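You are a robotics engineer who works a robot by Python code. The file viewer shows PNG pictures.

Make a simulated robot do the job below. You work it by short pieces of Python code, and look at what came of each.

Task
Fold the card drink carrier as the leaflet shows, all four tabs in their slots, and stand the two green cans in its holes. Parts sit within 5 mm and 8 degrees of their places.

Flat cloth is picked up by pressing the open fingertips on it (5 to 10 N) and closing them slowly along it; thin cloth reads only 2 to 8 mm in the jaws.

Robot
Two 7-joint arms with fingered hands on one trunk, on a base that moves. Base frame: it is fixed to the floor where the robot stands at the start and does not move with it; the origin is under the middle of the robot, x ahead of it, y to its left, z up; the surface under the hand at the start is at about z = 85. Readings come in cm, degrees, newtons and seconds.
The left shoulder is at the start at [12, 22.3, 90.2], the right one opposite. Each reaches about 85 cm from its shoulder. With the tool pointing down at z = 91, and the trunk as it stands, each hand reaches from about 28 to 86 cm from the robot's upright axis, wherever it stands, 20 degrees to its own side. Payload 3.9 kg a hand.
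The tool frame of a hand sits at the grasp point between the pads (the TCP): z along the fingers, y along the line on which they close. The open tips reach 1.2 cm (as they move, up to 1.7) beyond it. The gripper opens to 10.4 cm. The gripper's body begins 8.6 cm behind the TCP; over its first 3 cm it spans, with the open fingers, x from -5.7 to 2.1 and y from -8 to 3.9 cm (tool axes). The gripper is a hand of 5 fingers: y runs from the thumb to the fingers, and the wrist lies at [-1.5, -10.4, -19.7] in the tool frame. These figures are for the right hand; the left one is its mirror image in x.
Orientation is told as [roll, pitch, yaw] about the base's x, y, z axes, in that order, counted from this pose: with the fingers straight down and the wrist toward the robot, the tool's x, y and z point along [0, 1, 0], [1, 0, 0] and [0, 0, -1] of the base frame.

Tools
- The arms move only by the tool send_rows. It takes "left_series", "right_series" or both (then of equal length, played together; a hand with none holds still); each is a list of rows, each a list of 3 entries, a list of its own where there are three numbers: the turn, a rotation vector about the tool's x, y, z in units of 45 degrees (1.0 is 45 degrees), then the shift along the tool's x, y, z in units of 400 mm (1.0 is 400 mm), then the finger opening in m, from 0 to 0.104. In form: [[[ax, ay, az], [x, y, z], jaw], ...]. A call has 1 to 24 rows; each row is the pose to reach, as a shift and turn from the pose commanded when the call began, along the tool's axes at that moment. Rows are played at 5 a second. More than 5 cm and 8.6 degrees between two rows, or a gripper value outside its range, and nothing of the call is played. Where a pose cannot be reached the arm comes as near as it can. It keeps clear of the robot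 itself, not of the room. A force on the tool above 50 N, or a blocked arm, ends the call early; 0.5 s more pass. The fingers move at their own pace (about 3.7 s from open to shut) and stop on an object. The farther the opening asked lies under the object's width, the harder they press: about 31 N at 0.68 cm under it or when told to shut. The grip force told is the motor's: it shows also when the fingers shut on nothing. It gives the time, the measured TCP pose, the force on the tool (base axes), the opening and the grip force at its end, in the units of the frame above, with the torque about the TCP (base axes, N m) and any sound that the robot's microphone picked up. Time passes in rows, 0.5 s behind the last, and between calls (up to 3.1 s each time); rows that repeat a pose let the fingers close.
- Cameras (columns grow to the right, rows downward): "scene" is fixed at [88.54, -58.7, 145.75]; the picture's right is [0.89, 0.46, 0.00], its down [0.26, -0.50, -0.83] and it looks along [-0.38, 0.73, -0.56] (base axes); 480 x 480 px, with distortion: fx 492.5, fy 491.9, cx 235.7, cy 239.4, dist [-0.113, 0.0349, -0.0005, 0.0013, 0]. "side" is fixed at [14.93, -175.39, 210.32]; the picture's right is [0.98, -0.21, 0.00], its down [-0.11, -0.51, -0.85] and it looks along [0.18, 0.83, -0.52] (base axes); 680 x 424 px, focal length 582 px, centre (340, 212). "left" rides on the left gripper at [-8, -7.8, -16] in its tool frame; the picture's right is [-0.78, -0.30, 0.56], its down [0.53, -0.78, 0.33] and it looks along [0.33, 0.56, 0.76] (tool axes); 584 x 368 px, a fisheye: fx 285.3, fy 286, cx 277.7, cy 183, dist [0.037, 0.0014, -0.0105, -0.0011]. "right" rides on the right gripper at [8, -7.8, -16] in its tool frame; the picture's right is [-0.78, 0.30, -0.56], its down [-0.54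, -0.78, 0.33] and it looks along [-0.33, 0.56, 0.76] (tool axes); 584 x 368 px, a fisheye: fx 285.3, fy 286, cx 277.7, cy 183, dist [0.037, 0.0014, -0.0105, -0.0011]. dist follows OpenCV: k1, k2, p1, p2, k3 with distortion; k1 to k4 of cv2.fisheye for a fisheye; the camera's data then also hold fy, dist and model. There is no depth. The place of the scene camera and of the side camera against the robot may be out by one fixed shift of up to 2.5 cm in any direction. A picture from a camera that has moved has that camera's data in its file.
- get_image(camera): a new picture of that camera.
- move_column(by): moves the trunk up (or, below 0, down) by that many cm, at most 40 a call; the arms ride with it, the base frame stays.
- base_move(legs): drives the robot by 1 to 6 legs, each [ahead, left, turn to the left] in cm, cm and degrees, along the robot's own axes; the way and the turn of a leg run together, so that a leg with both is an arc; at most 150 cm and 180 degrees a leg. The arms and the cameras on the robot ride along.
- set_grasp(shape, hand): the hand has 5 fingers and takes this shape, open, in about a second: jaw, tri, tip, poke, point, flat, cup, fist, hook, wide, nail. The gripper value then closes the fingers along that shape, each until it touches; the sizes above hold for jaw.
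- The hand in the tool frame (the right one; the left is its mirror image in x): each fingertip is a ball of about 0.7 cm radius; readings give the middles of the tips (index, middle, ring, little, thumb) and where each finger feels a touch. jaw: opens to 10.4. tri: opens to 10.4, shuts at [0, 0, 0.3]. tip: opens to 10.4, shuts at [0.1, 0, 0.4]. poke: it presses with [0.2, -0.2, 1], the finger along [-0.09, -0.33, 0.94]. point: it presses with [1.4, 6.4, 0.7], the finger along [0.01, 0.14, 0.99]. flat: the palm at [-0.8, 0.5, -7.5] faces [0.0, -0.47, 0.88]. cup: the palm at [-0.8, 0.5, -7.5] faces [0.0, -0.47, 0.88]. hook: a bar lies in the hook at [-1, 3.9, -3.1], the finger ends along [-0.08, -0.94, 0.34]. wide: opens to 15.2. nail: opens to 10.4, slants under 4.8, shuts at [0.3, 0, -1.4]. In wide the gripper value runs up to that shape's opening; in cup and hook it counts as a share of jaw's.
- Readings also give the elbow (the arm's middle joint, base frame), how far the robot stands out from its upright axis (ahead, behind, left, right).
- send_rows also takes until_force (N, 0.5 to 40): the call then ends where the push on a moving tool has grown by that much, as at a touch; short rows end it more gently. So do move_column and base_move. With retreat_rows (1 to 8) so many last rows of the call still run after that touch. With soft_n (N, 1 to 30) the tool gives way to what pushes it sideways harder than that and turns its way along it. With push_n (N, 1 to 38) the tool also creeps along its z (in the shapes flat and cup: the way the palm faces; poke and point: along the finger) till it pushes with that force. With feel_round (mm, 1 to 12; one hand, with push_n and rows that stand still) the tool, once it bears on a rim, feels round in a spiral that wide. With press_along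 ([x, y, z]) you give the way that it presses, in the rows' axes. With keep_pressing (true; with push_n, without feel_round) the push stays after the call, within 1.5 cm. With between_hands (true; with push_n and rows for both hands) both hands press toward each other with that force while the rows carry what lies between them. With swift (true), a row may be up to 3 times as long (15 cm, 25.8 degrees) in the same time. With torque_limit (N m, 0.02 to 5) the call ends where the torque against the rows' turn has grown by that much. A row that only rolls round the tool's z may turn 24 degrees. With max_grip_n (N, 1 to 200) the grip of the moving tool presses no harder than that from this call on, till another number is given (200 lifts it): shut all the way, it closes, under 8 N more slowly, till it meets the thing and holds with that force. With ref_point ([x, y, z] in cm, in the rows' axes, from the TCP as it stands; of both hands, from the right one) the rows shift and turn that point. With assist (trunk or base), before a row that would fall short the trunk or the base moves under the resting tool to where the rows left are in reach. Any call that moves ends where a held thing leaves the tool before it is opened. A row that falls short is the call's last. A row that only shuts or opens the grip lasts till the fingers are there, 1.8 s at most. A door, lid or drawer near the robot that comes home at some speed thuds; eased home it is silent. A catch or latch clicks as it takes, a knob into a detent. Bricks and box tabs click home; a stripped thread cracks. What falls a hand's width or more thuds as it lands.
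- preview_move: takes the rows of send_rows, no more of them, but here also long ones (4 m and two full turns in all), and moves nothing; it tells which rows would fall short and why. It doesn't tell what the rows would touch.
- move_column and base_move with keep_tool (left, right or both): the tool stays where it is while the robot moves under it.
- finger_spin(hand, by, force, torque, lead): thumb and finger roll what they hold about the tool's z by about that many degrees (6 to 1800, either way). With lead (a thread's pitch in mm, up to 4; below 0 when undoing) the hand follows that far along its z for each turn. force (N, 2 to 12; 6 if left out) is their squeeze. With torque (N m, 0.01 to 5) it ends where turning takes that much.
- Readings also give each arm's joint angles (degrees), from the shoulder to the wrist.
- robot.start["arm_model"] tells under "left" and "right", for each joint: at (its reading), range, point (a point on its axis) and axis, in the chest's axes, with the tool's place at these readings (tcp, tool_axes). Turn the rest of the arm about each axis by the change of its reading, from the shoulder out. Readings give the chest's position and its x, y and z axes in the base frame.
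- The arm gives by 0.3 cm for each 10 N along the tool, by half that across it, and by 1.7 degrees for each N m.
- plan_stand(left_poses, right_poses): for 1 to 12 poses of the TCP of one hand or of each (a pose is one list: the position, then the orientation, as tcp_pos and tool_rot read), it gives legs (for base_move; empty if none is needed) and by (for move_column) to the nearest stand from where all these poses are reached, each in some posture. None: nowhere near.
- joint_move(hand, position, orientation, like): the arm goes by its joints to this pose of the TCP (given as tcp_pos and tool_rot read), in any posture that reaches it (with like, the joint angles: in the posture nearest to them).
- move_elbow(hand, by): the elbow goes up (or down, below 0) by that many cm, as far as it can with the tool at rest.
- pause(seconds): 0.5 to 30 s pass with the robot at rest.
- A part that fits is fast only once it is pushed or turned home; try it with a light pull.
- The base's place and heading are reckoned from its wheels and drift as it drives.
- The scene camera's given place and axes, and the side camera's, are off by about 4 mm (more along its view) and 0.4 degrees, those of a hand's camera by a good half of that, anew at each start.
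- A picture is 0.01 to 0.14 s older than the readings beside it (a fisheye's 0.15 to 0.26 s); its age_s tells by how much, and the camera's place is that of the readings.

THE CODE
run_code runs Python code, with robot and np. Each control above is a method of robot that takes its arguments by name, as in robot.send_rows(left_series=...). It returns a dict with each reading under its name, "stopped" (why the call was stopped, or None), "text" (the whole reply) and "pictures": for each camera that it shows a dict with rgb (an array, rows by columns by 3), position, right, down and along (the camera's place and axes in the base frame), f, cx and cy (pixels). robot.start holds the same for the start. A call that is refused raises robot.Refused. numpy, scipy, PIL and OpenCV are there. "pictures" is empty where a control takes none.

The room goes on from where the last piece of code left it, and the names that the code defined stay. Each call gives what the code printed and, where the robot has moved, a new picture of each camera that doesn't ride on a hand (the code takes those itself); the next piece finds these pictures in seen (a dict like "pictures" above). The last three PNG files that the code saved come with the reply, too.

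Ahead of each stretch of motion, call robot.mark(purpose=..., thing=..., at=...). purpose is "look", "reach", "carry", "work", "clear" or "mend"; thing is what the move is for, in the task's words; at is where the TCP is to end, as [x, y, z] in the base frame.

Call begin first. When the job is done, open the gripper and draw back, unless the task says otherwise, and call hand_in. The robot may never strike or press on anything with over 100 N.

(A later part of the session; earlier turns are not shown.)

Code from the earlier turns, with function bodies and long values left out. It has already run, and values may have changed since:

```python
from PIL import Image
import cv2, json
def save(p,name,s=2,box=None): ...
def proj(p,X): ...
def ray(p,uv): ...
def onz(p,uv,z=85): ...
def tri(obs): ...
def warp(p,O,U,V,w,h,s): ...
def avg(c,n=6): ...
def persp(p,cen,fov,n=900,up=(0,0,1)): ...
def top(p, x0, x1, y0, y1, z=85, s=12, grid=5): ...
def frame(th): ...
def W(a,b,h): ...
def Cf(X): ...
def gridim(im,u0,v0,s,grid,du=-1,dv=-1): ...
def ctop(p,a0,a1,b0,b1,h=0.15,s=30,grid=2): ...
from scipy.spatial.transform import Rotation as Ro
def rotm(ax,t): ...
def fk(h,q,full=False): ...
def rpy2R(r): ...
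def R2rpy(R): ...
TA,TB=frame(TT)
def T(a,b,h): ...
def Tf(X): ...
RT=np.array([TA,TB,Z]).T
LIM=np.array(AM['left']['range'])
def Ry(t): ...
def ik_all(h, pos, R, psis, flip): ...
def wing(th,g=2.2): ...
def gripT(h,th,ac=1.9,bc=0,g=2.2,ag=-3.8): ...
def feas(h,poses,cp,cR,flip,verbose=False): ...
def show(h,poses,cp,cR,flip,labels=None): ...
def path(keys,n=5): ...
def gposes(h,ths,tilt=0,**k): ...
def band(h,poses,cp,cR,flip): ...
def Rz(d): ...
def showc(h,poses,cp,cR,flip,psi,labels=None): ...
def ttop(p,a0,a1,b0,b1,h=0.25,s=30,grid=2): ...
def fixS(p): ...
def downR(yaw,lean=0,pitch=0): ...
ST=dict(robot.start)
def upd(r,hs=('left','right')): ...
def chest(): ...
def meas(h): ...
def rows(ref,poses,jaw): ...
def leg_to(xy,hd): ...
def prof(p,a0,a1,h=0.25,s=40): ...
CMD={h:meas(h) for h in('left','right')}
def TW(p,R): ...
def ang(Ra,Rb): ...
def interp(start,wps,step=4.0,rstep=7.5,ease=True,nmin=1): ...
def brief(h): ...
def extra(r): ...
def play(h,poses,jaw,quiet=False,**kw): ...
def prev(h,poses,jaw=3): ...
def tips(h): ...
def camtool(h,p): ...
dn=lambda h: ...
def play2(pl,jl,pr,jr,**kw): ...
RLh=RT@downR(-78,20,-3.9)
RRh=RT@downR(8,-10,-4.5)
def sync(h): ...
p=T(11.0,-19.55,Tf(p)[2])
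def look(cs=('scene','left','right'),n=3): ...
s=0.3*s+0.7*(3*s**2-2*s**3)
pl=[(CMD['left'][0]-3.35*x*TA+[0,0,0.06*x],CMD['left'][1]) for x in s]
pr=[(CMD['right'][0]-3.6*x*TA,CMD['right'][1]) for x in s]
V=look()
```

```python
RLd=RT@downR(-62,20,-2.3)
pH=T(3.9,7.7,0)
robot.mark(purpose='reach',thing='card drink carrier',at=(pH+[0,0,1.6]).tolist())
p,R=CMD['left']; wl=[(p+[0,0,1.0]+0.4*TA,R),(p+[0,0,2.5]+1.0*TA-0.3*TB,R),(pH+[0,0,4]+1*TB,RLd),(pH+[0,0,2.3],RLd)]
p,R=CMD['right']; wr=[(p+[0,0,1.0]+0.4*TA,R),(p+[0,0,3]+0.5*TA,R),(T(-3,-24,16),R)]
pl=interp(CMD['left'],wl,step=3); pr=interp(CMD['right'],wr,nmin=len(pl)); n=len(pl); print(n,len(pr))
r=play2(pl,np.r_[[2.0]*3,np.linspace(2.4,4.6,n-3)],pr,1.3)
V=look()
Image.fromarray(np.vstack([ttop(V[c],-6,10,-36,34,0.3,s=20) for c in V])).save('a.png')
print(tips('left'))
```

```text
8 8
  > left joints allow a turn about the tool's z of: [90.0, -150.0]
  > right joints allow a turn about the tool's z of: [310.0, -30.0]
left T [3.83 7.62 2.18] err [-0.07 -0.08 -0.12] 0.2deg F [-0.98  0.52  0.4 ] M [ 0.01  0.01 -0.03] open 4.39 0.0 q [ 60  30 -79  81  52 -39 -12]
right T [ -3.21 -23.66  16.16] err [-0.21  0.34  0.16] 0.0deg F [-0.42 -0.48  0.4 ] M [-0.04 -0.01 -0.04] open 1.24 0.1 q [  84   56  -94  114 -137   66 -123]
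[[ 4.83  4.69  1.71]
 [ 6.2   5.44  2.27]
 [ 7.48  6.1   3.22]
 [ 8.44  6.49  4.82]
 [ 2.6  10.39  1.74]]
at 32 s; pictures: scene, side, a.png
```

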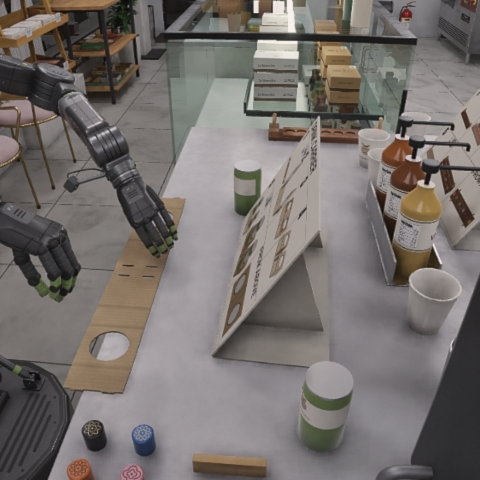

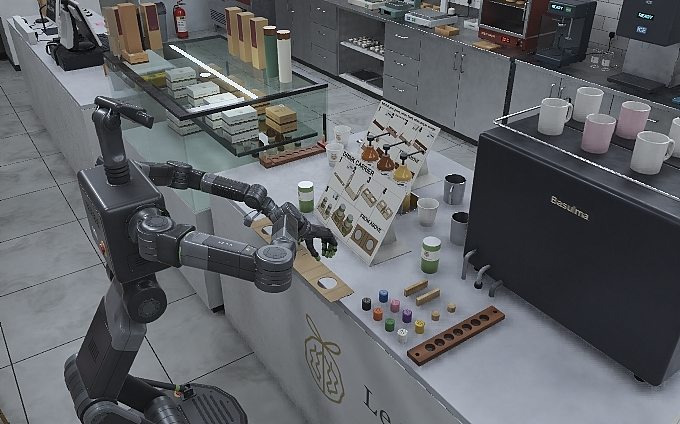

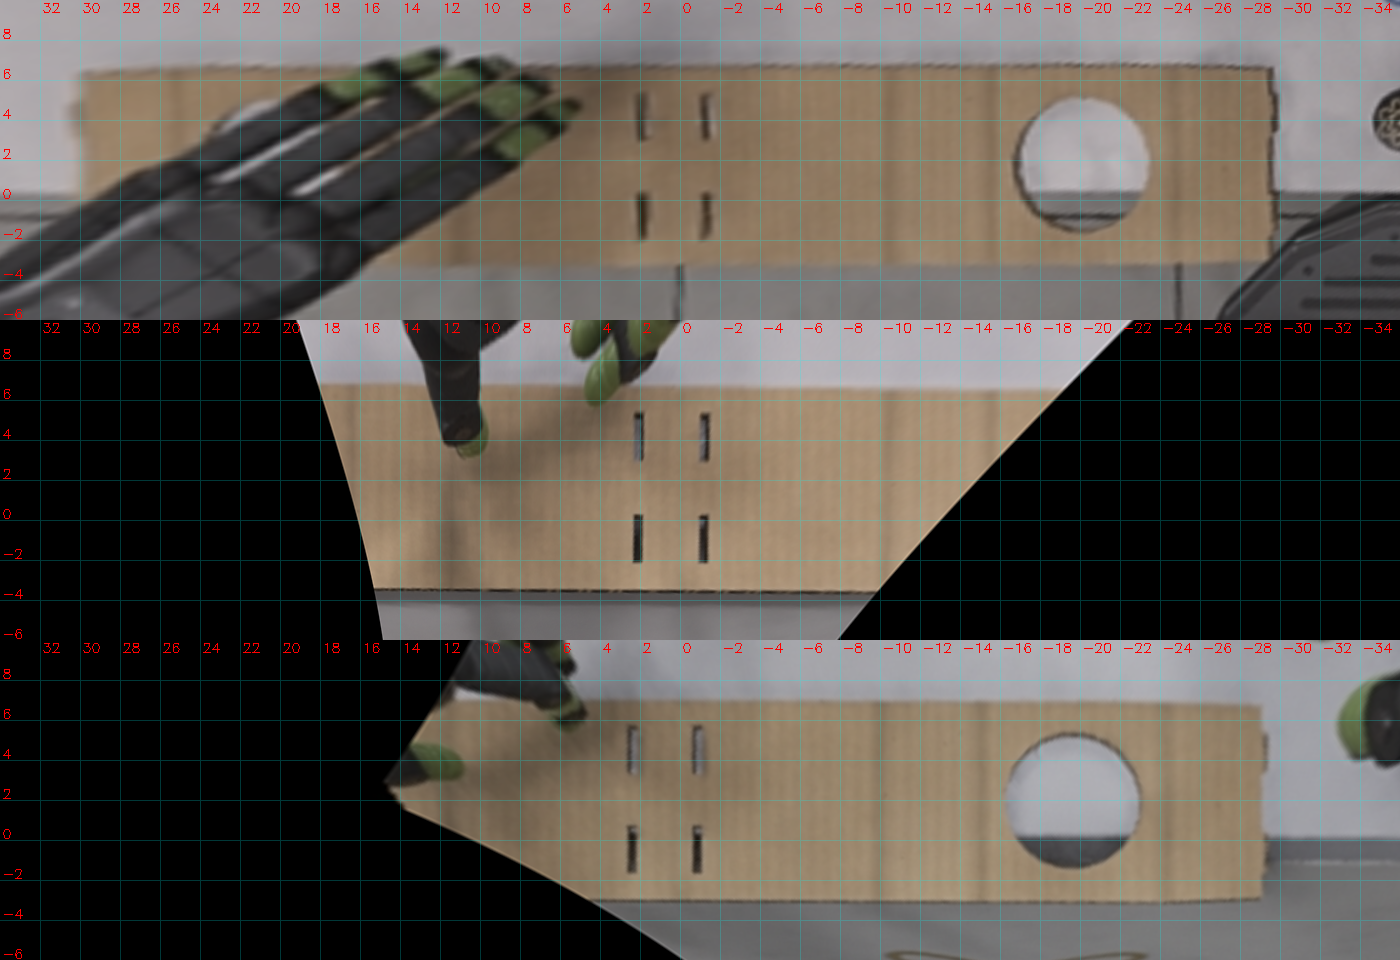

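```python
robot.mark(purpose='work',thing='card drink carrier',at=(pH+[0,0,1.6]).tolist())
p=CMD['left'][0]+0.25*TA+0.35*TB
r=play('left',[(p+[0,0,-0.35],RLd),(p+[0,0,-0.55],RLd),(p+[0,0,-0.6],RLd),(p+[0,0,-0.6],RLd)],4.6,push_n=13,press_along=dn('left'),keep_pressing=True)
print(tips('left'))
AC,BC=1.8,0.62
TILT=28
def GP(h,th,**k):
    kk=dict(ac=AC,bc=BC,ag=-4.0,g=2.2);kk.update(k); return TW(*gposes(h,[th],TILT,**kk)[0])
def ikq(h,pose,psi,flip):
    cp,cR=chest(); q,el=ik_all(h,cR.T@(pose[0]-cp),cR.T@pose[1],np.radians(np.atleast_1d(psi).astype(float)),flip); return q
def fkw(h,q):
    cp,cR=chest(); p,R=fk(h,q); return cp+cR@p,cR@R
g0=GP('right',[0,0,0]); pre=(g0[0]-8*TA+[0,0,2],g0[1])
print(ikq('right',g0,[10,20,30,40],1)); print(ikq('right',pre,[10,20,30,40],1));print(ikq('right',GP('right',[90,90,90]),[10,20,30,40],1))
q0=np.array(ST['right_joint angles']); q1=ikq('right',pre,22,1)[0]
for s in np.linspace(0,1,11):
    q=q0+(q1-q0)*s; a=Tf(fkw('right',q)[0]); q[5]=q[5]*abs(1-2*s)+10*(1-abs(1-2*s)); print('%.1f'%s,a,Tf(fkw('right',q)[0]),q.round())
```

```text
> left_still pressing with: 13
  > left_touch: [[-0.99, 3.09, 1.26], -, -, -, [-0.39, -3.54, 1.18]]
  > left joints allow a turn about the tool's z of: [90.0, -150.0]
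left T [3.9  7.77 1.52] err [0. 0. 0.] 0.0deg F [-4.06  0.4  15.5 ] M [0.34 0.19 0.17] open 4.58 0.0 q [ 59  30 -79  79  53 -38 -12]
[[ 4.92  4.85  1.04]
 [ 6.28  5.6   1.61]
 [ 7.56  6.26  2.57]
 [ 8.51  6.65  4.17]
 [ 2.57 10.57  1.14]]
[[  5.85   6.04 -18.03  94.   146.96  61.68  53.68]
 [  8.5   12.59 -25.56  94.   150.31  65.62  60.88]
 [ 12.12  18.73 -33.63  94.   154.08  69.15  68.12]
 [ 16.79  24.28 -42.44  94.   158.21  72.21  75.44]]
[[ -6.53   9.8  -20.01 111.37 145.53  67.39  54.09]
 [ -3.28  17.11 -26.83 111.37 148.11  72.07  61.7 ]
 [  1.04  23.96 -34.41 111.37 151.25  76.38  69.35]
 [  6.63  30.18 -43.01 111.37 154.89  80.25  77.11]]
[[   8.94    4.66  -24.87   96.69 -148.51   37.89   82.96]
 [  12.42   10.99  -32.29   96.69 -151.39   34.     94.35]
 [  16.81   16.8   -40.28   96.69 -156.02   30.56  107.33]
 [  22.17   21.93  -49.01   96.69 -162.64   27.82  122.17]]
0.0 [ -3.54 -23.93  16.33] [ -3.54 -23.93  16.33] [  84.   56.  -94.  114. -137.   66. -123.]
0.1 [-13.43 -13.94  11.95] [-11.78 -10.4   13.87] [  76.   52.  -87.  114. -108.   55. -104.]
0.2 [-22.88  -5.15  14.57] [-17.49  -0.05  19.31] [ 67.  48. -81. 113. -80.  44. -86.]
0.3 [-28.98   0.47  22.19] [-17.41   4.87  27.08] [ 58.  44. -74. 113. -51.  33. -67.]
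0.4 [-30.33   2.03  31.56] [-12.84   5.32  30.91] [ 50.  41. -68. 113. -23.  22. -48.]
0.5 [-27.08  -0.37  39.45] [-8.41  4.35 28.4 ] [ 41.  37. -61. 113.   6.  10. -30.]
0.6 [-20.52  -6.01  43.16] [-10.84   3.96  31.34] [ 32.  33. -54. 112.  34.  22. -11.]
0.7 [-12.82 -13.57  40.84] [-9.21 -1.76 34.31] [ 24.  30. -48. 112.  63.  34.   7.]
0.8 [ -6.83 -21.08  31.91] [ -5.03 -11.83  31.1 ] [ 15.  26. -41. 112.  92.  47.  26.]
0.9 [ -5.41 -26.14  17.81] [ -3.68 -21.84  19.05] [  6.  22. -35. 112. 120.  60.  45.]
1.0 [-10.11 -26.6    2.25] [-10.11 -26.6    2.25] [ -3.  19. -28. 111. 149.  73.  63.]
at 33 s; pictures: scene, side
```

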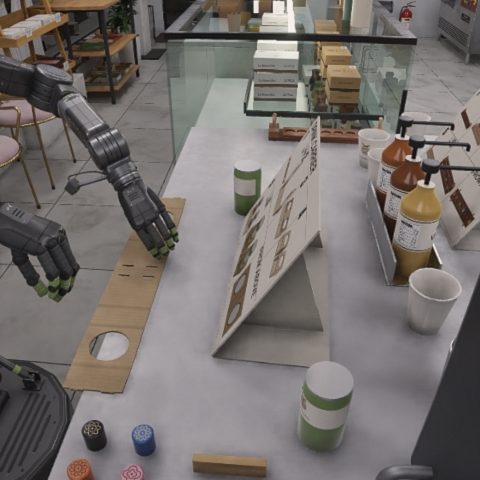

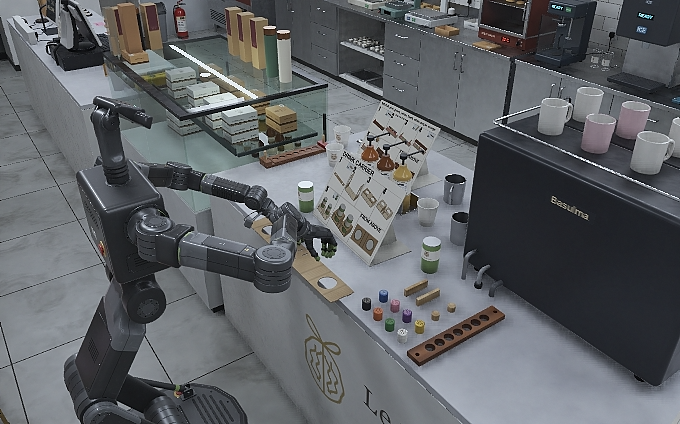

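```python
from scipy.optimize import minimize
def handpts(h,q):
    p,R=fkw(h,q); sx=1 if h=='right' else -1
    L=np.array([[0,0,0],[0,-3,1],[0,3,1],[-4*sx,3,-1],[9*sx,-8,-16],[-1.5*sx,-10.4,-19.7]])
    return Tf(p+L@R.T)
def jpath(qs,n=8): return np.vstack([np.linspace(a,b,n+1)[:-1] for a,b in zip(qs,qs[1:])]+[qs[-1]])
def cost(qm):
    Q=jpath([q0,qm,q1]); H=np.array([handpts('right',q) for q in Q])
    c=np.sum(np.diff(H[:,0],axis=0)**2)+np.sum(np.diff(H[:,5],axis=0)**2)+0.02*np.sum(np.diff(Q,axis=0)**2)
    c+=5*np.sum(np.maximum(np.minimum(H[...,0]+8,14-H[...,2]),0)**2)+5*np.sum(np.maximum(H[...,1]+10,0)**2)+np.maximum(15-qm[1],0)**2
    return c
res=minimize(cost,(q0+q1)/2,bounds=[(a+12,b-12) for a,b in LIM],method='L-BFGS-B'); qm=res.x; print(qm)
for q in jpath([q0,qm,q1]): H=handpts('right',q); print(q.round(),H[0],H[4],H[5])
```

```text
[ -4.42  71.76 -31.87 109.73  11.8   42.53 -38.55]
[  84.   56.  -94.  114. -137.   66. -123.] [ -3.54 -23.93  16.33] [-14.34 -13.81  29.82] [-15.67 -23.82  35.08]
[  73.   58.  -86.  113. -118.   63. -112.] [-10.21 -19.7   11.11] [-13.67 -14.34  30.09] [-16.16 -25.31  31.89]
[  62.   60.  -78.  113. -100.   60. -102.] [-16.04 -15.58   9.65] [-11.89 -16.92  29.2 ] [-17.02 -27.08  28.76]
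[ 51.  62. -71. 112. -81.  57. -91.] [-19.84 -12.51  10.91] [-10.26 -21.    26.3 ] [-18.27 -29.09  25.77]
[ 40.  64. -63. 112. -63.  54. -81.] [-21.23 -11.14  13.42] [-10.07 -25.66  21.53] [-19.87 -31.26  23.  ]
[ 29.  66. -55. 111. -44.  51. -70.] [-20.58 -11.75  15.84] [-12.09 -29.89  15.84] [-21.8  -33.55  20.54]
[ 18.  68. -47. 111. -25.  48. -60.] [-18.7  -14.21  17.23] [-16.27 -32.94  10.59] [-23.98 -35.87  18.44]
[  7.  70. -40. 110.  -7.  45. -49.] [-16.55 -18.08  17.21] [-21.75 -34.49   6.99] [-26.29 -38.17  16.77]
[ -4.  72. -32. 110.  12.  43. -39.] [-14.86 -22.81  15.9 ] [-27.3  -34.75   5.71] [-28.64 -40.38  15.52]
[ -4.  65. -31. 110.  29.  46. -26.] [-13.4  -21.93  19.02] [-29.1  -27.83   8.08] [-28.51 -37.57  13.95]
[ -4.  58. -31. 110.  46.  50. -13.] [-11.82 -22.6   21.73] [-29.76 -23.32  12.86] [-28.34 -34.62  12.72]
[ -4.  52. -31. 110.  63.  54.  -0.] [-10.26 -24.67  23.27] [-29.43 -22.14  18.08] [-28.14 -31.57  11.82]
[ -3.  45. -30. 111.  80.  58.  12.] [ -8.89 -27.59  22.92] [-28.53 -23.91  21.69] [-27.91 -28.45  11.26]
[ -3.  38. -30. 111.  97.  62.  25.] [ -7.95 -30.39  20.21] [-27.59 -27.09  22.31] [-27.66 -25.29  11.06]
[ -3.  32. -29. 111. 114.  65.  38.] [ -7.7  -31.84  15.26] [-27.1  -29.67  19.75] [-27.4  -22.14  11.21]
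[ -3.  25. -29. 111. 132.  69.  50.] [ -8.38 -30.8    8.82] [-27.38 -29.91  15.09] [-27.13 -19.04  11.71]
[ -3.  19. -28. 111. 149.  73.  63.] [-10.11 -26.6    2.25] [-28.51 -27.03  10.15] [-26.86 -16.02  12.55]
at 33 s; pictures: none, as the robot has not moved
```

```python
def jm(h,pose,like):
    r=upd(robot.joint_move(hand=h,position=pose[0].tolist(),orientation=R2rpy(pose[1]).tolist(),like=[float(x) for x in like])); extra(r)
    CMD[h]=pose if not r['stopped'] else meas(h); brief(h); return r
print(ang(rpy2R(R2rpy(pre[1])),pre[1]))
robot.mark(purpose='reach',thing='right end of the card drink carrier',at=g0[0].tolist())
r=jm('right',fkw('right',qm),qm)
if not r['stopped'] and np.abs(np.array(ST['right_joint angles'])-qm).max()<25:
    r=jm('right',pre,q1)
brief('left')
V=look()
save(V['right'],'a.png');save(V['left'],'b.png')
```

```text
1.335412747358231e-14
  > left_still pressing with: 13
  > left_touch: [[-0.98, 3.19, 1.29], -, -, -, [-0.44, -3.57, 1.17]]
right T [-14.87 -22.74  15.96] err [-0.    0.07  0.06] 0.3deg F [-0.35 -0.07 -0.3 ] M [-0.01 -0.03  0.02] open 1.24 0.1 q [ -4  72 -32 110  13  43 -40]
  > left_still pressing with: 13
  > left_touch: [[-0.99, 3.19, 1.17], -, -, -, [-0.31, -3.4, 1.18]]
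right T [-10.17 -26.54   2.13] err [ 0.03 -0.04 -0.02] 0.4deg F [-0.82  0.12  0.4 ] M [ 0.02 -0.04  0.  ] open 1.24 0.0 q [ -4  16 -26 112 148  72  61]
left T [4.06 7.98 1.65] err [0.16 0.2  0.13] 0.2deg F [-2.55 -0.12 14.9 ] M [0.38 0.21 0.03] open 4.45 0.1 q [ 60  30 -79  79  53 -38 -13]
at 42 s; pictures: scene, side, a.png, b.png
```

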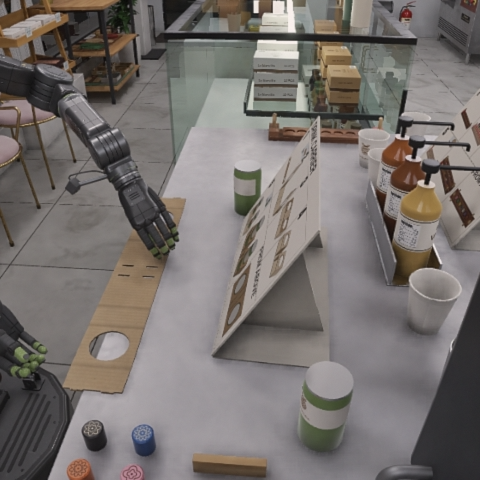

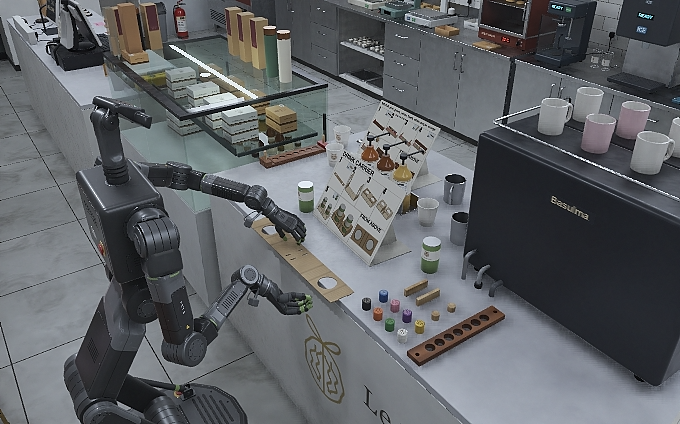

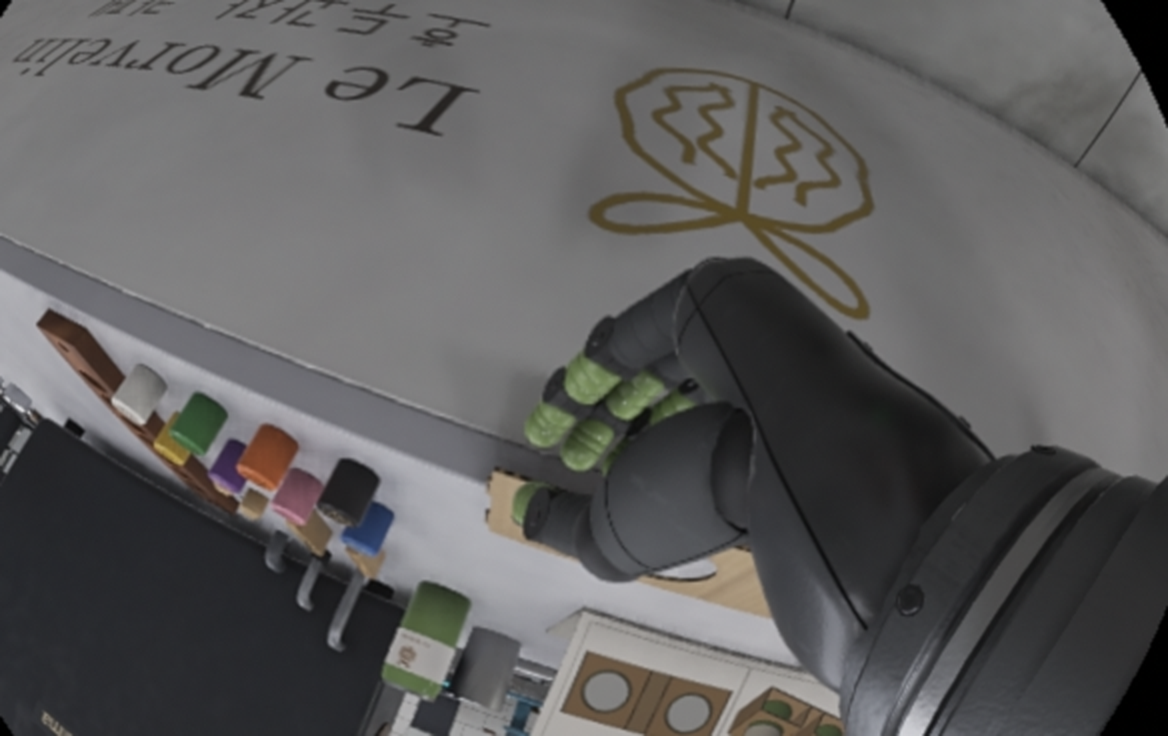

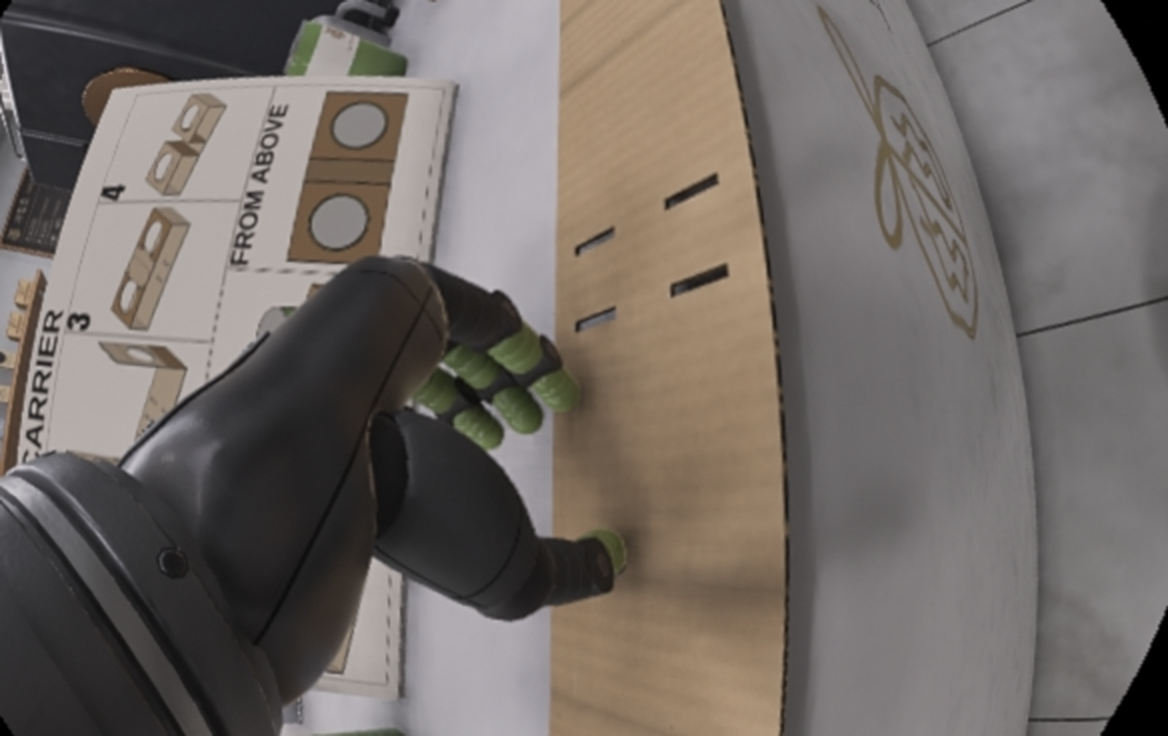

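```python
keys=[[0,0,0],[25,20,15],[85,28,30],[90,45,70],[90,65,90],[90,90,90]]
prev('right',[GP('right',t) for t in path(keys,4)],0)
prev('right',[GP('right',t) for t in path(keys[:3]+[[95,45,80],[96,60,102],[94,82,100],[90,90,90]],3)],0)
ct=dict(V['right']); ct.update(position=np.array([8,-7.8,-16.]),right=np.array([-0.777,0.298,-0.555]),down=np.array([-0.535,-0.777,0.331]),along=np.array([-0.333,0.555,0.7626]))
for uv in[(530,440),(526,420),(543,395),(553,371),(571,362),(597,320),(680,280)]:
    o,d=ray(ct,np.array(uv)/2-.25); print(uv,o+d*(0.7-o[0])/d[0])
```

```text
right hand would fall short: row 12, 13, 14, 15, 16, 17, 18, 19, 20, 21 (row 12: the arm would meet the robot's body; short by 0.6 cm and 133.0 degrees; another posture of the arm reaches the last pose; with assist the robot looks for a place from which the rows are in reach)
right hand would fall short: row 9, 10, 11, 12, 13, 14, 15, 16, 17, 18, 19 (row 9: the arm would meet the robot's body; short by 0.9 cm and 128.0 degrees; another posture of the arm reaches the last pose; with assist the robot looks for a place from which the rows are in reach)
(530, 440) [0.7  0.98 0.54]
(526, 420) [0.7  2.15 1.55]
(543, 395) [0.7  3.07 0.89]
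(553, 371) [0.7  4.19 0.82]
(571, 362) [ 0.7   4.09 -0.43]
(597, 320) [ 0.7   5.72 -1.31]
(680, 280) [ 0.7   4.99 -5.85]
at 42 s; pictures: scene, side
```

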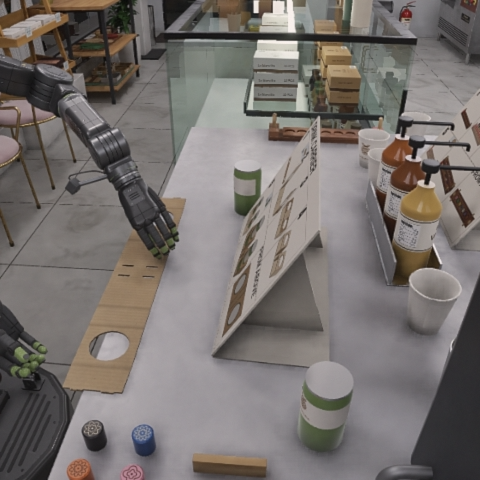

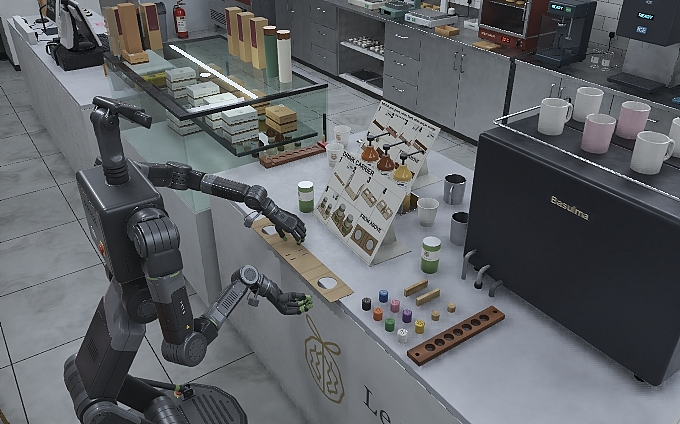

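```python
import re
def prev2(h,poses,jaw=0):
    t=robot.preview_move(**{h+'_series':rows(CMD[h],poses,jaw)})['text'].split('\n')[0]
    m=re.search(r'short: row ([\d, ]+) \((.*?degrees)',t); return (m.group(1)[:12]+'.. '+m.group(2)) if m else t
base=[GP('right',t) for t in path(keys,4)]
for off in[(0,0,0),(0,-5,0),(0,-12,0),(0,0,-10),(8,0,0),(8,-6,0),(-5,-6,0)]:
    print(off,prev2('right',[(p+RT@np.array(off),R) for p,R in base]))
for k in(10,11,12,14,16,20): 
    print(path(keys,4)[k],Tf(base[k][0])); print(ikq('right',base[k],[0,10,20,30],1).round())
print(Tf(V['left']['position']),Tf(ST['left_elbow']))
```

```text
(0, 0, 0) 12, 13, 14, .. row 12: the arm would meet the robot's body; short by 0.6 cm and 133.0 degrees
(0, -5, 0) 12, 13, 14, .. row 12: the arm would meet the robot's body; short by 0.6 cm and 135.0 degrees
(0, -12, 0) 12, 13, 14, .. row 12: the arm would meet the robot's body; short by 0.6 cm and 140.0 degrees
(0, 0, -10) 12.. row 12: joint 4 at its end (1 is at the shoulder); short by 1.4 cm and 326.0 degrees
(8, 0, 0) 12.. row 12: the arm is stretched; short by 1.4 cm and 296.0 degrees
(8, -6, 0) 12, 13, 14, .. row 12: the arm would meet the robot's body; short by 0.6 cm and 138.0 degrees
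(-5, -6, 0) 12, 13, 14, .. row 12: the arm would meet the robot's body; short by 0.5 cm and 131.0 degrees
[87.5 36.5 50. ] [-2.2  -3.05 12.97]
[[  7.  -2. -16.  74.  -9.  50.  18.]
 [  9.   4. -24.  74.   5.  49.  10.]
 [ 11.   9. -33.  74.  18.  51.   2.]
 [ 15.  13. -41.  74.  30.  53.  -6.]]
[88.75 40.75 60.  ] [-2.2  -2.25 11.85]
[[  5.  -1. -13.  79. -27.  43.  22.]
 [  7.   5. -21.  79. -13.  41.  13.]
 [ 10.  10. -29.  79.   3.  40.   3.]
 [ 13.  15. -38.  79.  18.  41.  -7.]]
[90. 45. 70.] [-2.2  -1.67 10.7 ]
[[  4.  -1. -11.  85. -49.  37.  31.]
 [  6.   5. -19.  85. -34.  33.  22.]
 [  8.  11. -27.  85. -17.  30.  10.]
 [ 12.  17. -35.  85.   3.  29.  -4.]]
[90. 55. 80.] [-2.2  -1.08  8.85]
[[  4.  -1. -11.  91. -81.  34.  47.]
 [  6.   6. -18.  91. -72.  27.  43.]
 [  8.  12. -26.  91. -58.  21.  36.]
 [ 12.  18. -34.  91. -36.  15.  19.]]
[90. 65. 90.] [-2.2  -0.91  7.03]
[[   5.   -1.  -12.   96. -114.   37.   63.]
 [   7.    6.  -19.   96. -113.   30.   68.]
 [  10.   12.  -27.   96. -112.   23.   75.]
 [  13.   19.  -35.   96. -115.   16.   85.]]
[90. 90. 90.] [-2.2  -0.98  2.95]
[[   6.   -2.  -18.   97. -147.   42.   73.]
 [   9.    5.  -25.   97. -148.   38.   83.]
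 [  12.   11.  -32.   97. -151.   34.   94.]
 [  17.   17.  -40.   97. -156.   31.  107.]]
[-11.39   9.13  13.52] [-26.24  36.73  26.18]
at 42 s; pictures: scene, side
```

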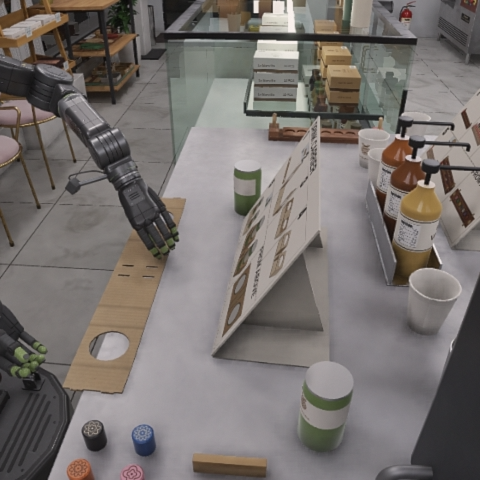

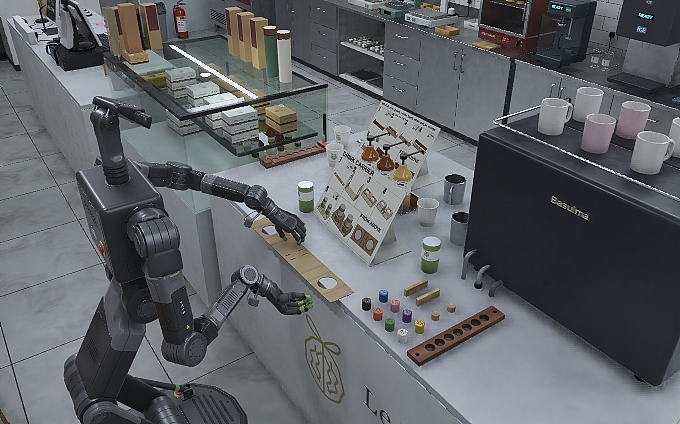

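```python
def rows(ref,poses,jaw):
    p0,R_0=ref; out=[]; last=np.zeros(3)
    jaw=np.broadcast_to(jaw,(len(poses),))
    for (p,R),j in zip(poses,jaw):
        v=Ro.from_matrix(R_0.T@R).as_rotvec(degrees=True); n=np.linalg.norm(v)
        if n>1:
            w=v/n*(n-360)
            if np.linalg.norm(w-last)<np.linalg.norm(v-last): v=w
        last=v
        out.append([(v/45).tolist(),(R_0.T@(p-p0)/40).tolist(),float(j)/100])
    return out
print(prev2('right',base))
print(prev2('right',[GP('right',t) for t in path(keys[:3]+[[95,45,80],[96,60,102],[94,82,100],[90,90,90]],3)],0))
print(prev2('right',[GP('right',t) for t in path(keys[:3]+[[95,45,80],[96,60,102],[94,82,110],[90,90,90]],3)],0))
```

```text
every row is in reach
every row is in reach
every row is in reach
at 42 s; pictures: scene, side
```

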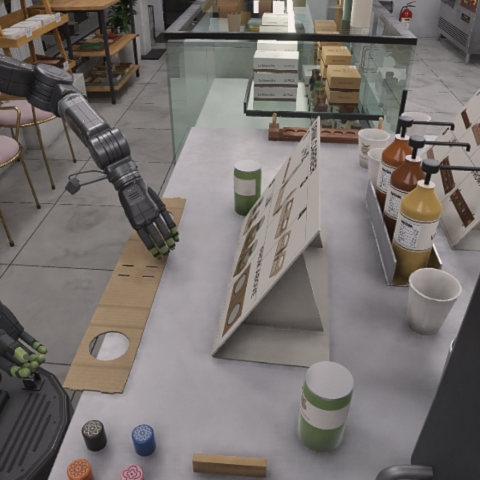

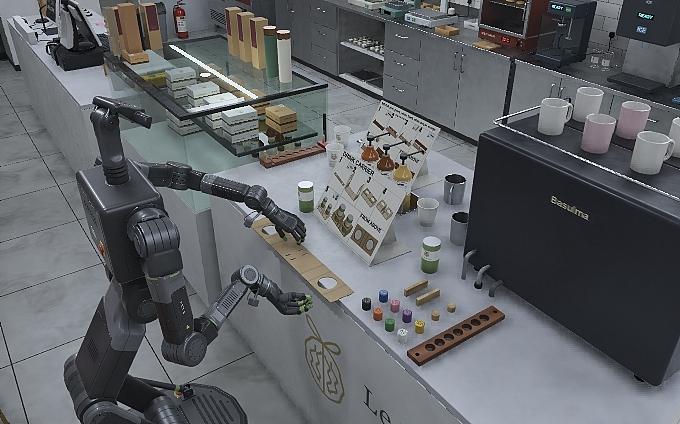

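```python
GG=2.5; AG=-4.05
def GP(h,th,**k):
    kk=dict(ac=AC,bc=BC,ag=AG,g=GG);kk.update(k); return TW(*gposes(h,[th],TILT,**kk)[0])
g0=GP('right',[0,0,0])
po=interp(CMD['right'],[(g0[0]-4*TA,g0[1]),(g0[0]-1.0*TA,g0[1])],step=2)
r=play('right',po,2.2)
V=look()
print(tips('right'))
save(V['right'],'a.png',5,(180,130,400,320));save(V['scene'],'b.png',7,(20,320,150,430))
Image.fromarray(np.vstack([ttop(V[c],-8,8,-36,-14,0.3,s=40,grid=1) for c in ('right','scene')])).save('c.png')
```

```text
> left_still pressing with: 13
  > left_touch: [[-0.98, 3.18, 1.24], -, -, -, [-0.41, -3.48, 1.28]]
  > right joints allow a turn about the tool's z of: [160.0, -300.0]
right T [ -3.2  -26.92   0.15] err [ 0.05 -0.12  0.  ] 0.4deg F [-0.46  0.19 -1.5 ] M [ 0.03 -0.    0.01] open 2.07 0.1 q [  7  14 -26  97 150  66  61]
[[ -3.1  -27.65  -1.62]
 [ -2.34 -26.17  -1.66]
 [ -1.9  -24.57  -1.65]
 [ -2.15 -22.52  -1.97]
 [ -2.9  -26.98   2.06]]
at 44 s; pictures: scene, side, a.png, b.png, c.png
```

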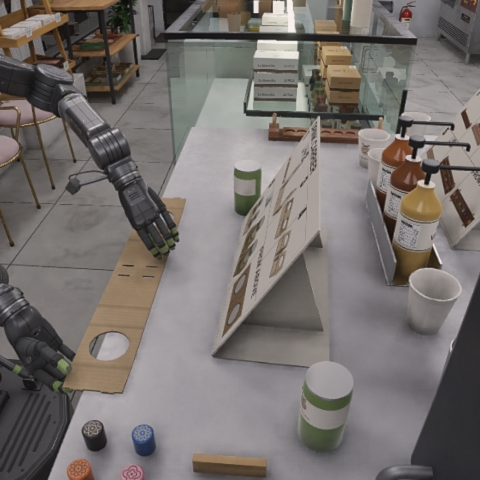

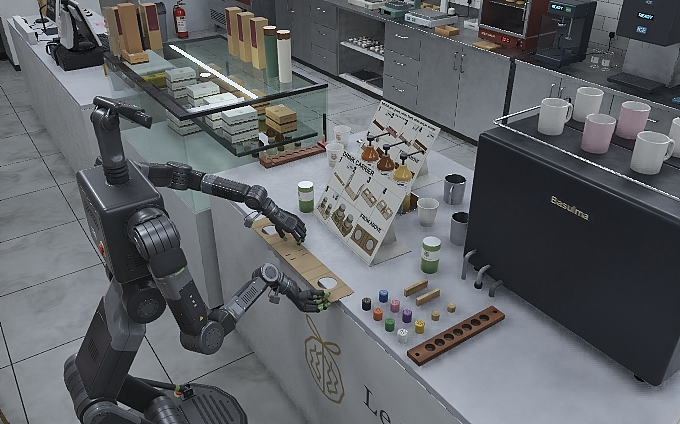

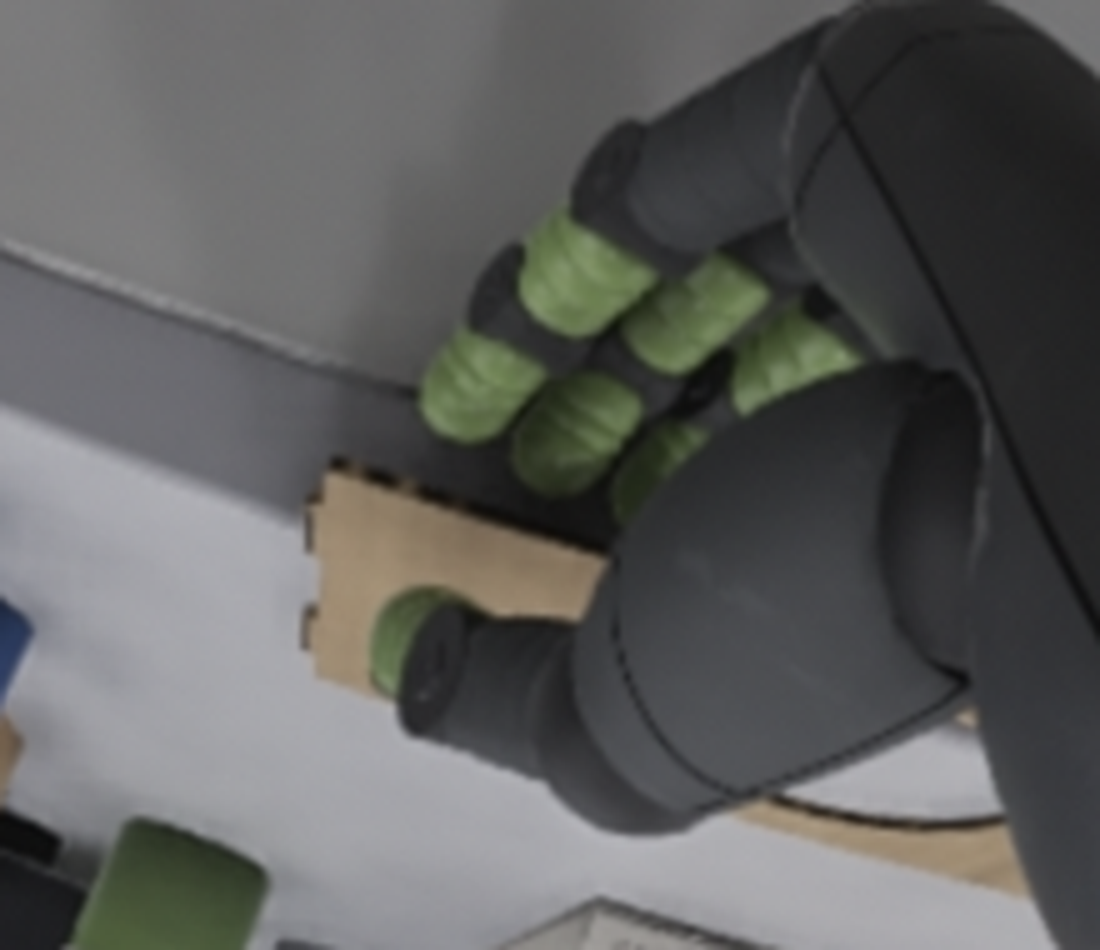

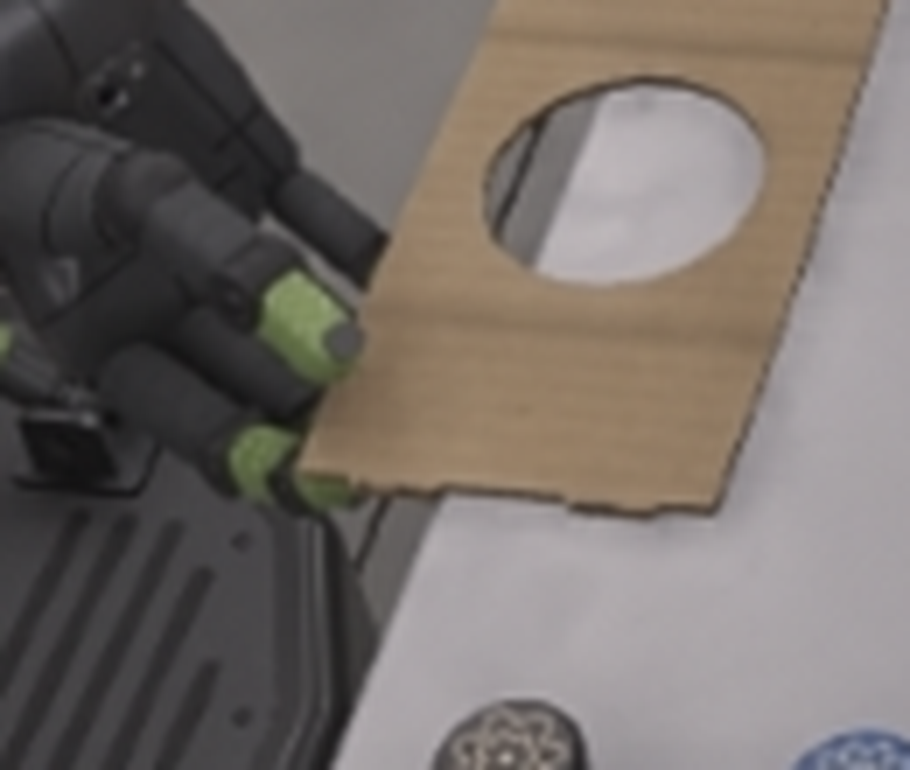

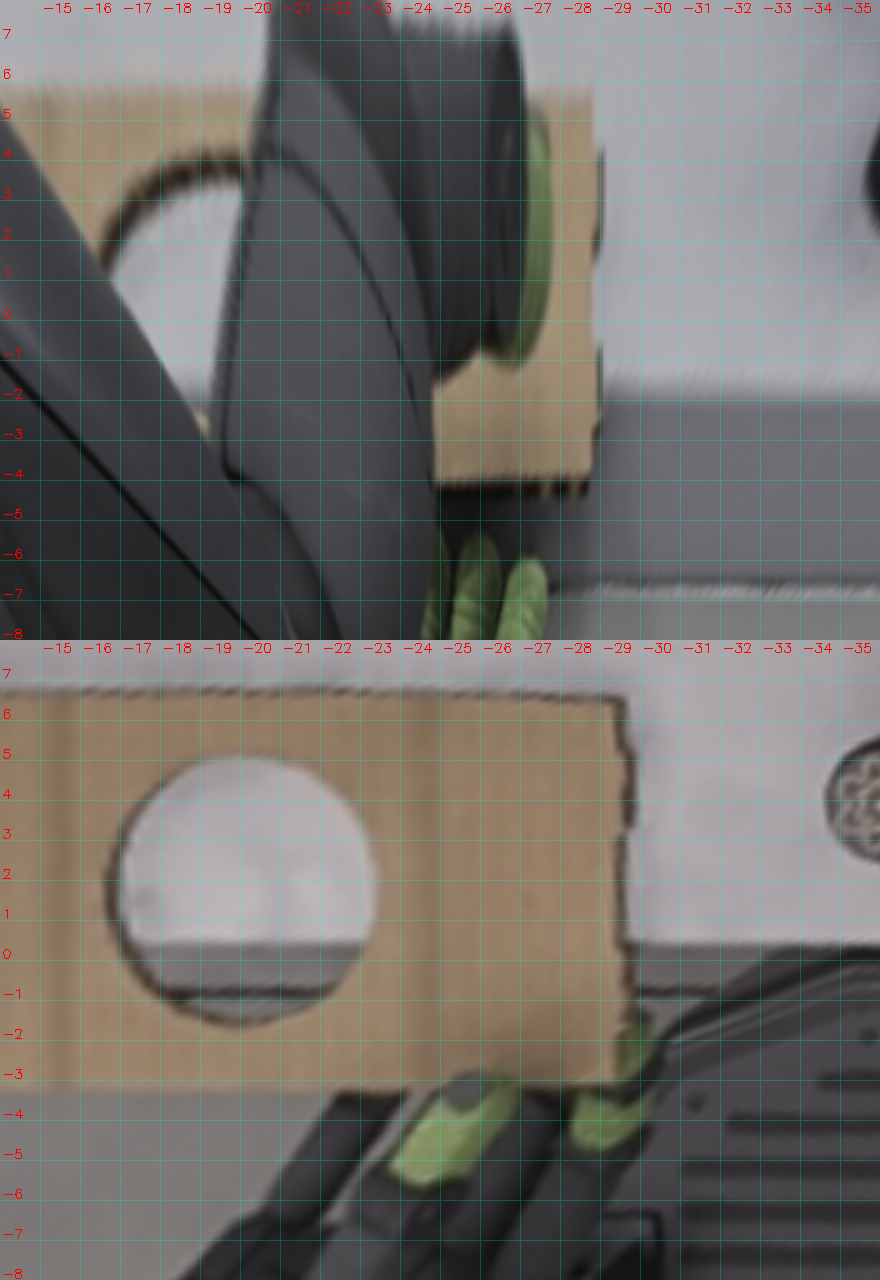

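```python
def toolcam(h,p):
    sx=1 if h=='right' else -1
    M=Ro.from_matrix(np.array([[-0.7765,0.2975*sx,-0.5555*sx],[-0.535*sx,-0.7772,0.3314],[-0.333*sx,0.5545,0.7626]]).T).as_matrix()
    q=dict(p); q.update(position=np.array([8.*sx,-7.8,-16.]),right=M[:,0],down=M[:,1],along=M[:,2]); return q
def overlay(p,box,s,segs=(),balls=(),col=(255,0,0)):
    im=np.array(Image.fromarray(np.asarray(p['rgb']).astype(np.uint8)).crop(box).resize(((box[2]-box[0])*s,(box[3]-box[1])*s),Image.LANCZOS))
    f=lambda X:((proj(p,X)+0.5-np.array(box[:2]))*s)
    for a,b in segs:
        cv2.polylines(im,[f(np.linspace(a,b,8)).round().astype(np.int32)],False,col,1,cv2.LINE_AA)
    for c,rad in balls:
        d=c-p['position']; d/=np.linalg.norm(d); u=np.cross(d,[0.3,0.5,1]);u/=np.linalg.norm(u);v=np.cross(d,u); t=np.linspace(0,2*np.pi,30)
        cv2.polylines(im,[f(c+rad*(np.cos(t)[:,None]*u+np.sin(t)[:,None]*v)).round().astype(np.int32)],True,col,1,cv2.LINE_AA)
    return im
Image.fromarray(np.hstack([overlay(toolcam(h,V[h]),(220,170,330,300),7,balls=[(np.array(t,float),0.7) for t in ST[h+'_fingertips']]) for h in('left','right')])).save('a.png')
print(camtool('right',V['right']),camtool('left',V['left']))
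```

```text
(array([  7.95,  -7.83, -16.09]), array([-0.34,  0.56,  0.76])) (array([ -8.16,  -7.63, -16.  ]), array([0.33, 0.56, 0.76]))
at 44 s; pictures: a.png
```

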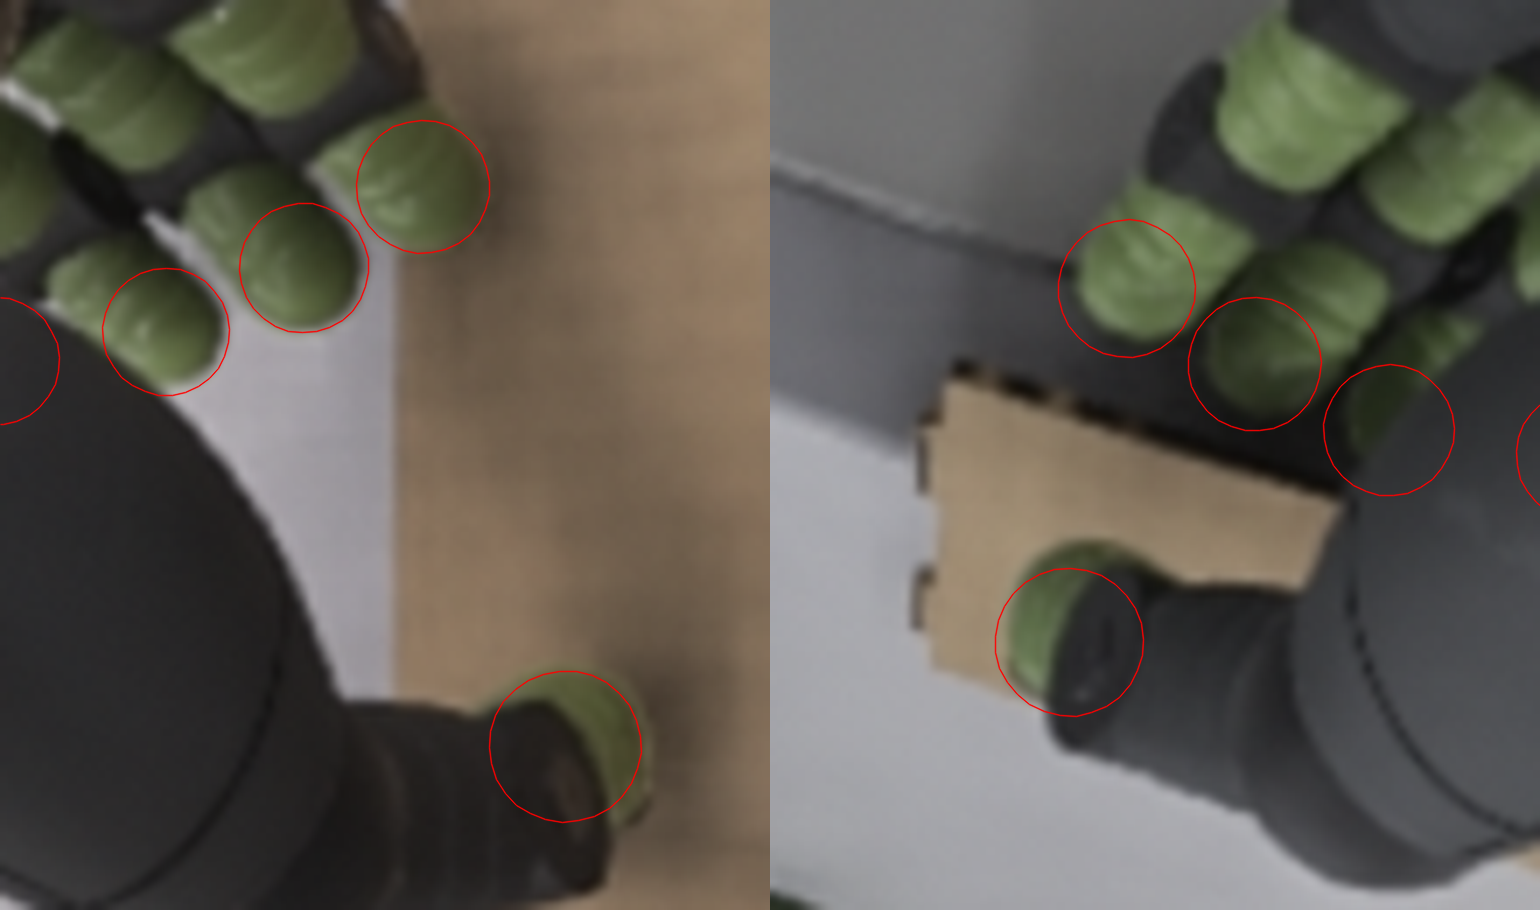

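```python
OFF={'right':(1.6,-2.0),'left':(0,-0.3)}
def look(cs=('scene','left','right'),n=3):
    o={c:avg(c,n) for c in cs}
    if 'scene' in o: o['scene']=fixS(o['scene'])
    for h in('left','right'):
        if h in o:
            q=o[h]; q['cx']+=OFF[h][0]; q['cy']+=OFF[h][1]
            t=toolcam(h,q); p,R=meas(h)   # mean of the two noisy readings of the camera's place
            q['position']=(q['position']+p+R@t['position'])/2
            for k in('right','down','along'): q[k]=(q[k]+R@t[k])/2
    return o
BC=0.7
g0=GP('right',[0,0,0])
r=play('right',[(g0[0]-s*TA,g0[1]) for s in(0.65,0.35,0.15,0)],2.2,until_force=4)
if not r['stopped']:
    r=play('right',[CMD['right']]*2,0)
    print(ST['right_fingertips']);print(tips('right'));brief('left')
V=look()
save(V['right'],'a.png',5,(180,130,400,320));save(V['scene'],'b.png',7,(20,320,150,430))
```

```text
> left_still pressing with: 13
  > left_touch: [-, -, -, -, [-0.4, -3.44, 1.26]]
  > right_touch: [-, -, [-3.13, 1.75, 0.82], -, -]
  > right joints allow a turn about the tool's z of: [160.0, -300.0]
right T [ -2.35 -26.72   0.09] err [-0.1  -0.   -0.06] 0.4deg F [-1.38 -1.48 -0.7 ] M [-0.01  0.01  0.04] open 2.07 0.1 q [  8  13 -25  95 150  66  61]
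  > left_mean force: [-0.33, -1.05, 12.81]
  > left_still pressing with: 13
  > left_touch: [[-0.98, 3.22, 1.21], -, -, -, [-0.35, -3.45, 1.15]]
  > right_mean force: [-1.7, -0.39, -0.18]
  > right_touch: [[0.63, 0.02, 0.42], [-0.98, -0.01, 0.37], [-2.88, -0.14, 0.27], [-4.3, -0.07, -1.23], [-0.02, -0.37, 0.17]]
  > right joints allow a turn about the tool's z of: [160.0, -300.0]
right T [ -2.35 -26.74   0.12] err [-0.1  -0.02 -0.03] 0.4deg F [-2.61  0.23  0.4 ] M [-0.17  0.08  0.05] open 0.01 30.8 q [  8  13 -25  95 151  66  60]
[[0.56, 0.47, 0.38], [-0.99, 0.4, 0.28], [-2.62, 0.32, 0.02], [-4.31, 0.36, -1.18], [0.1, -0.68, 0.19]]
[[ -2.28 -27.41  -0.35]
 [ -1.64 -25.99  -0.29]
 [ -1.11 -24.43  -0.22]
 [ -1.38 -22.38  -0.27]
 [ -2.22 -26.91   0.8 ]]
left T [4.06 7.93 1.63] err [0.15 0.16 0.11] 0.3deg F [-0.78  0.22 12.7 ] M [ 0.25  0.18 -0.01] open 4.55 0.1 q [ 60  30 -79  79  53 -38 -13]
at 47 s; pictures: scene, side, a.png, b.png
```

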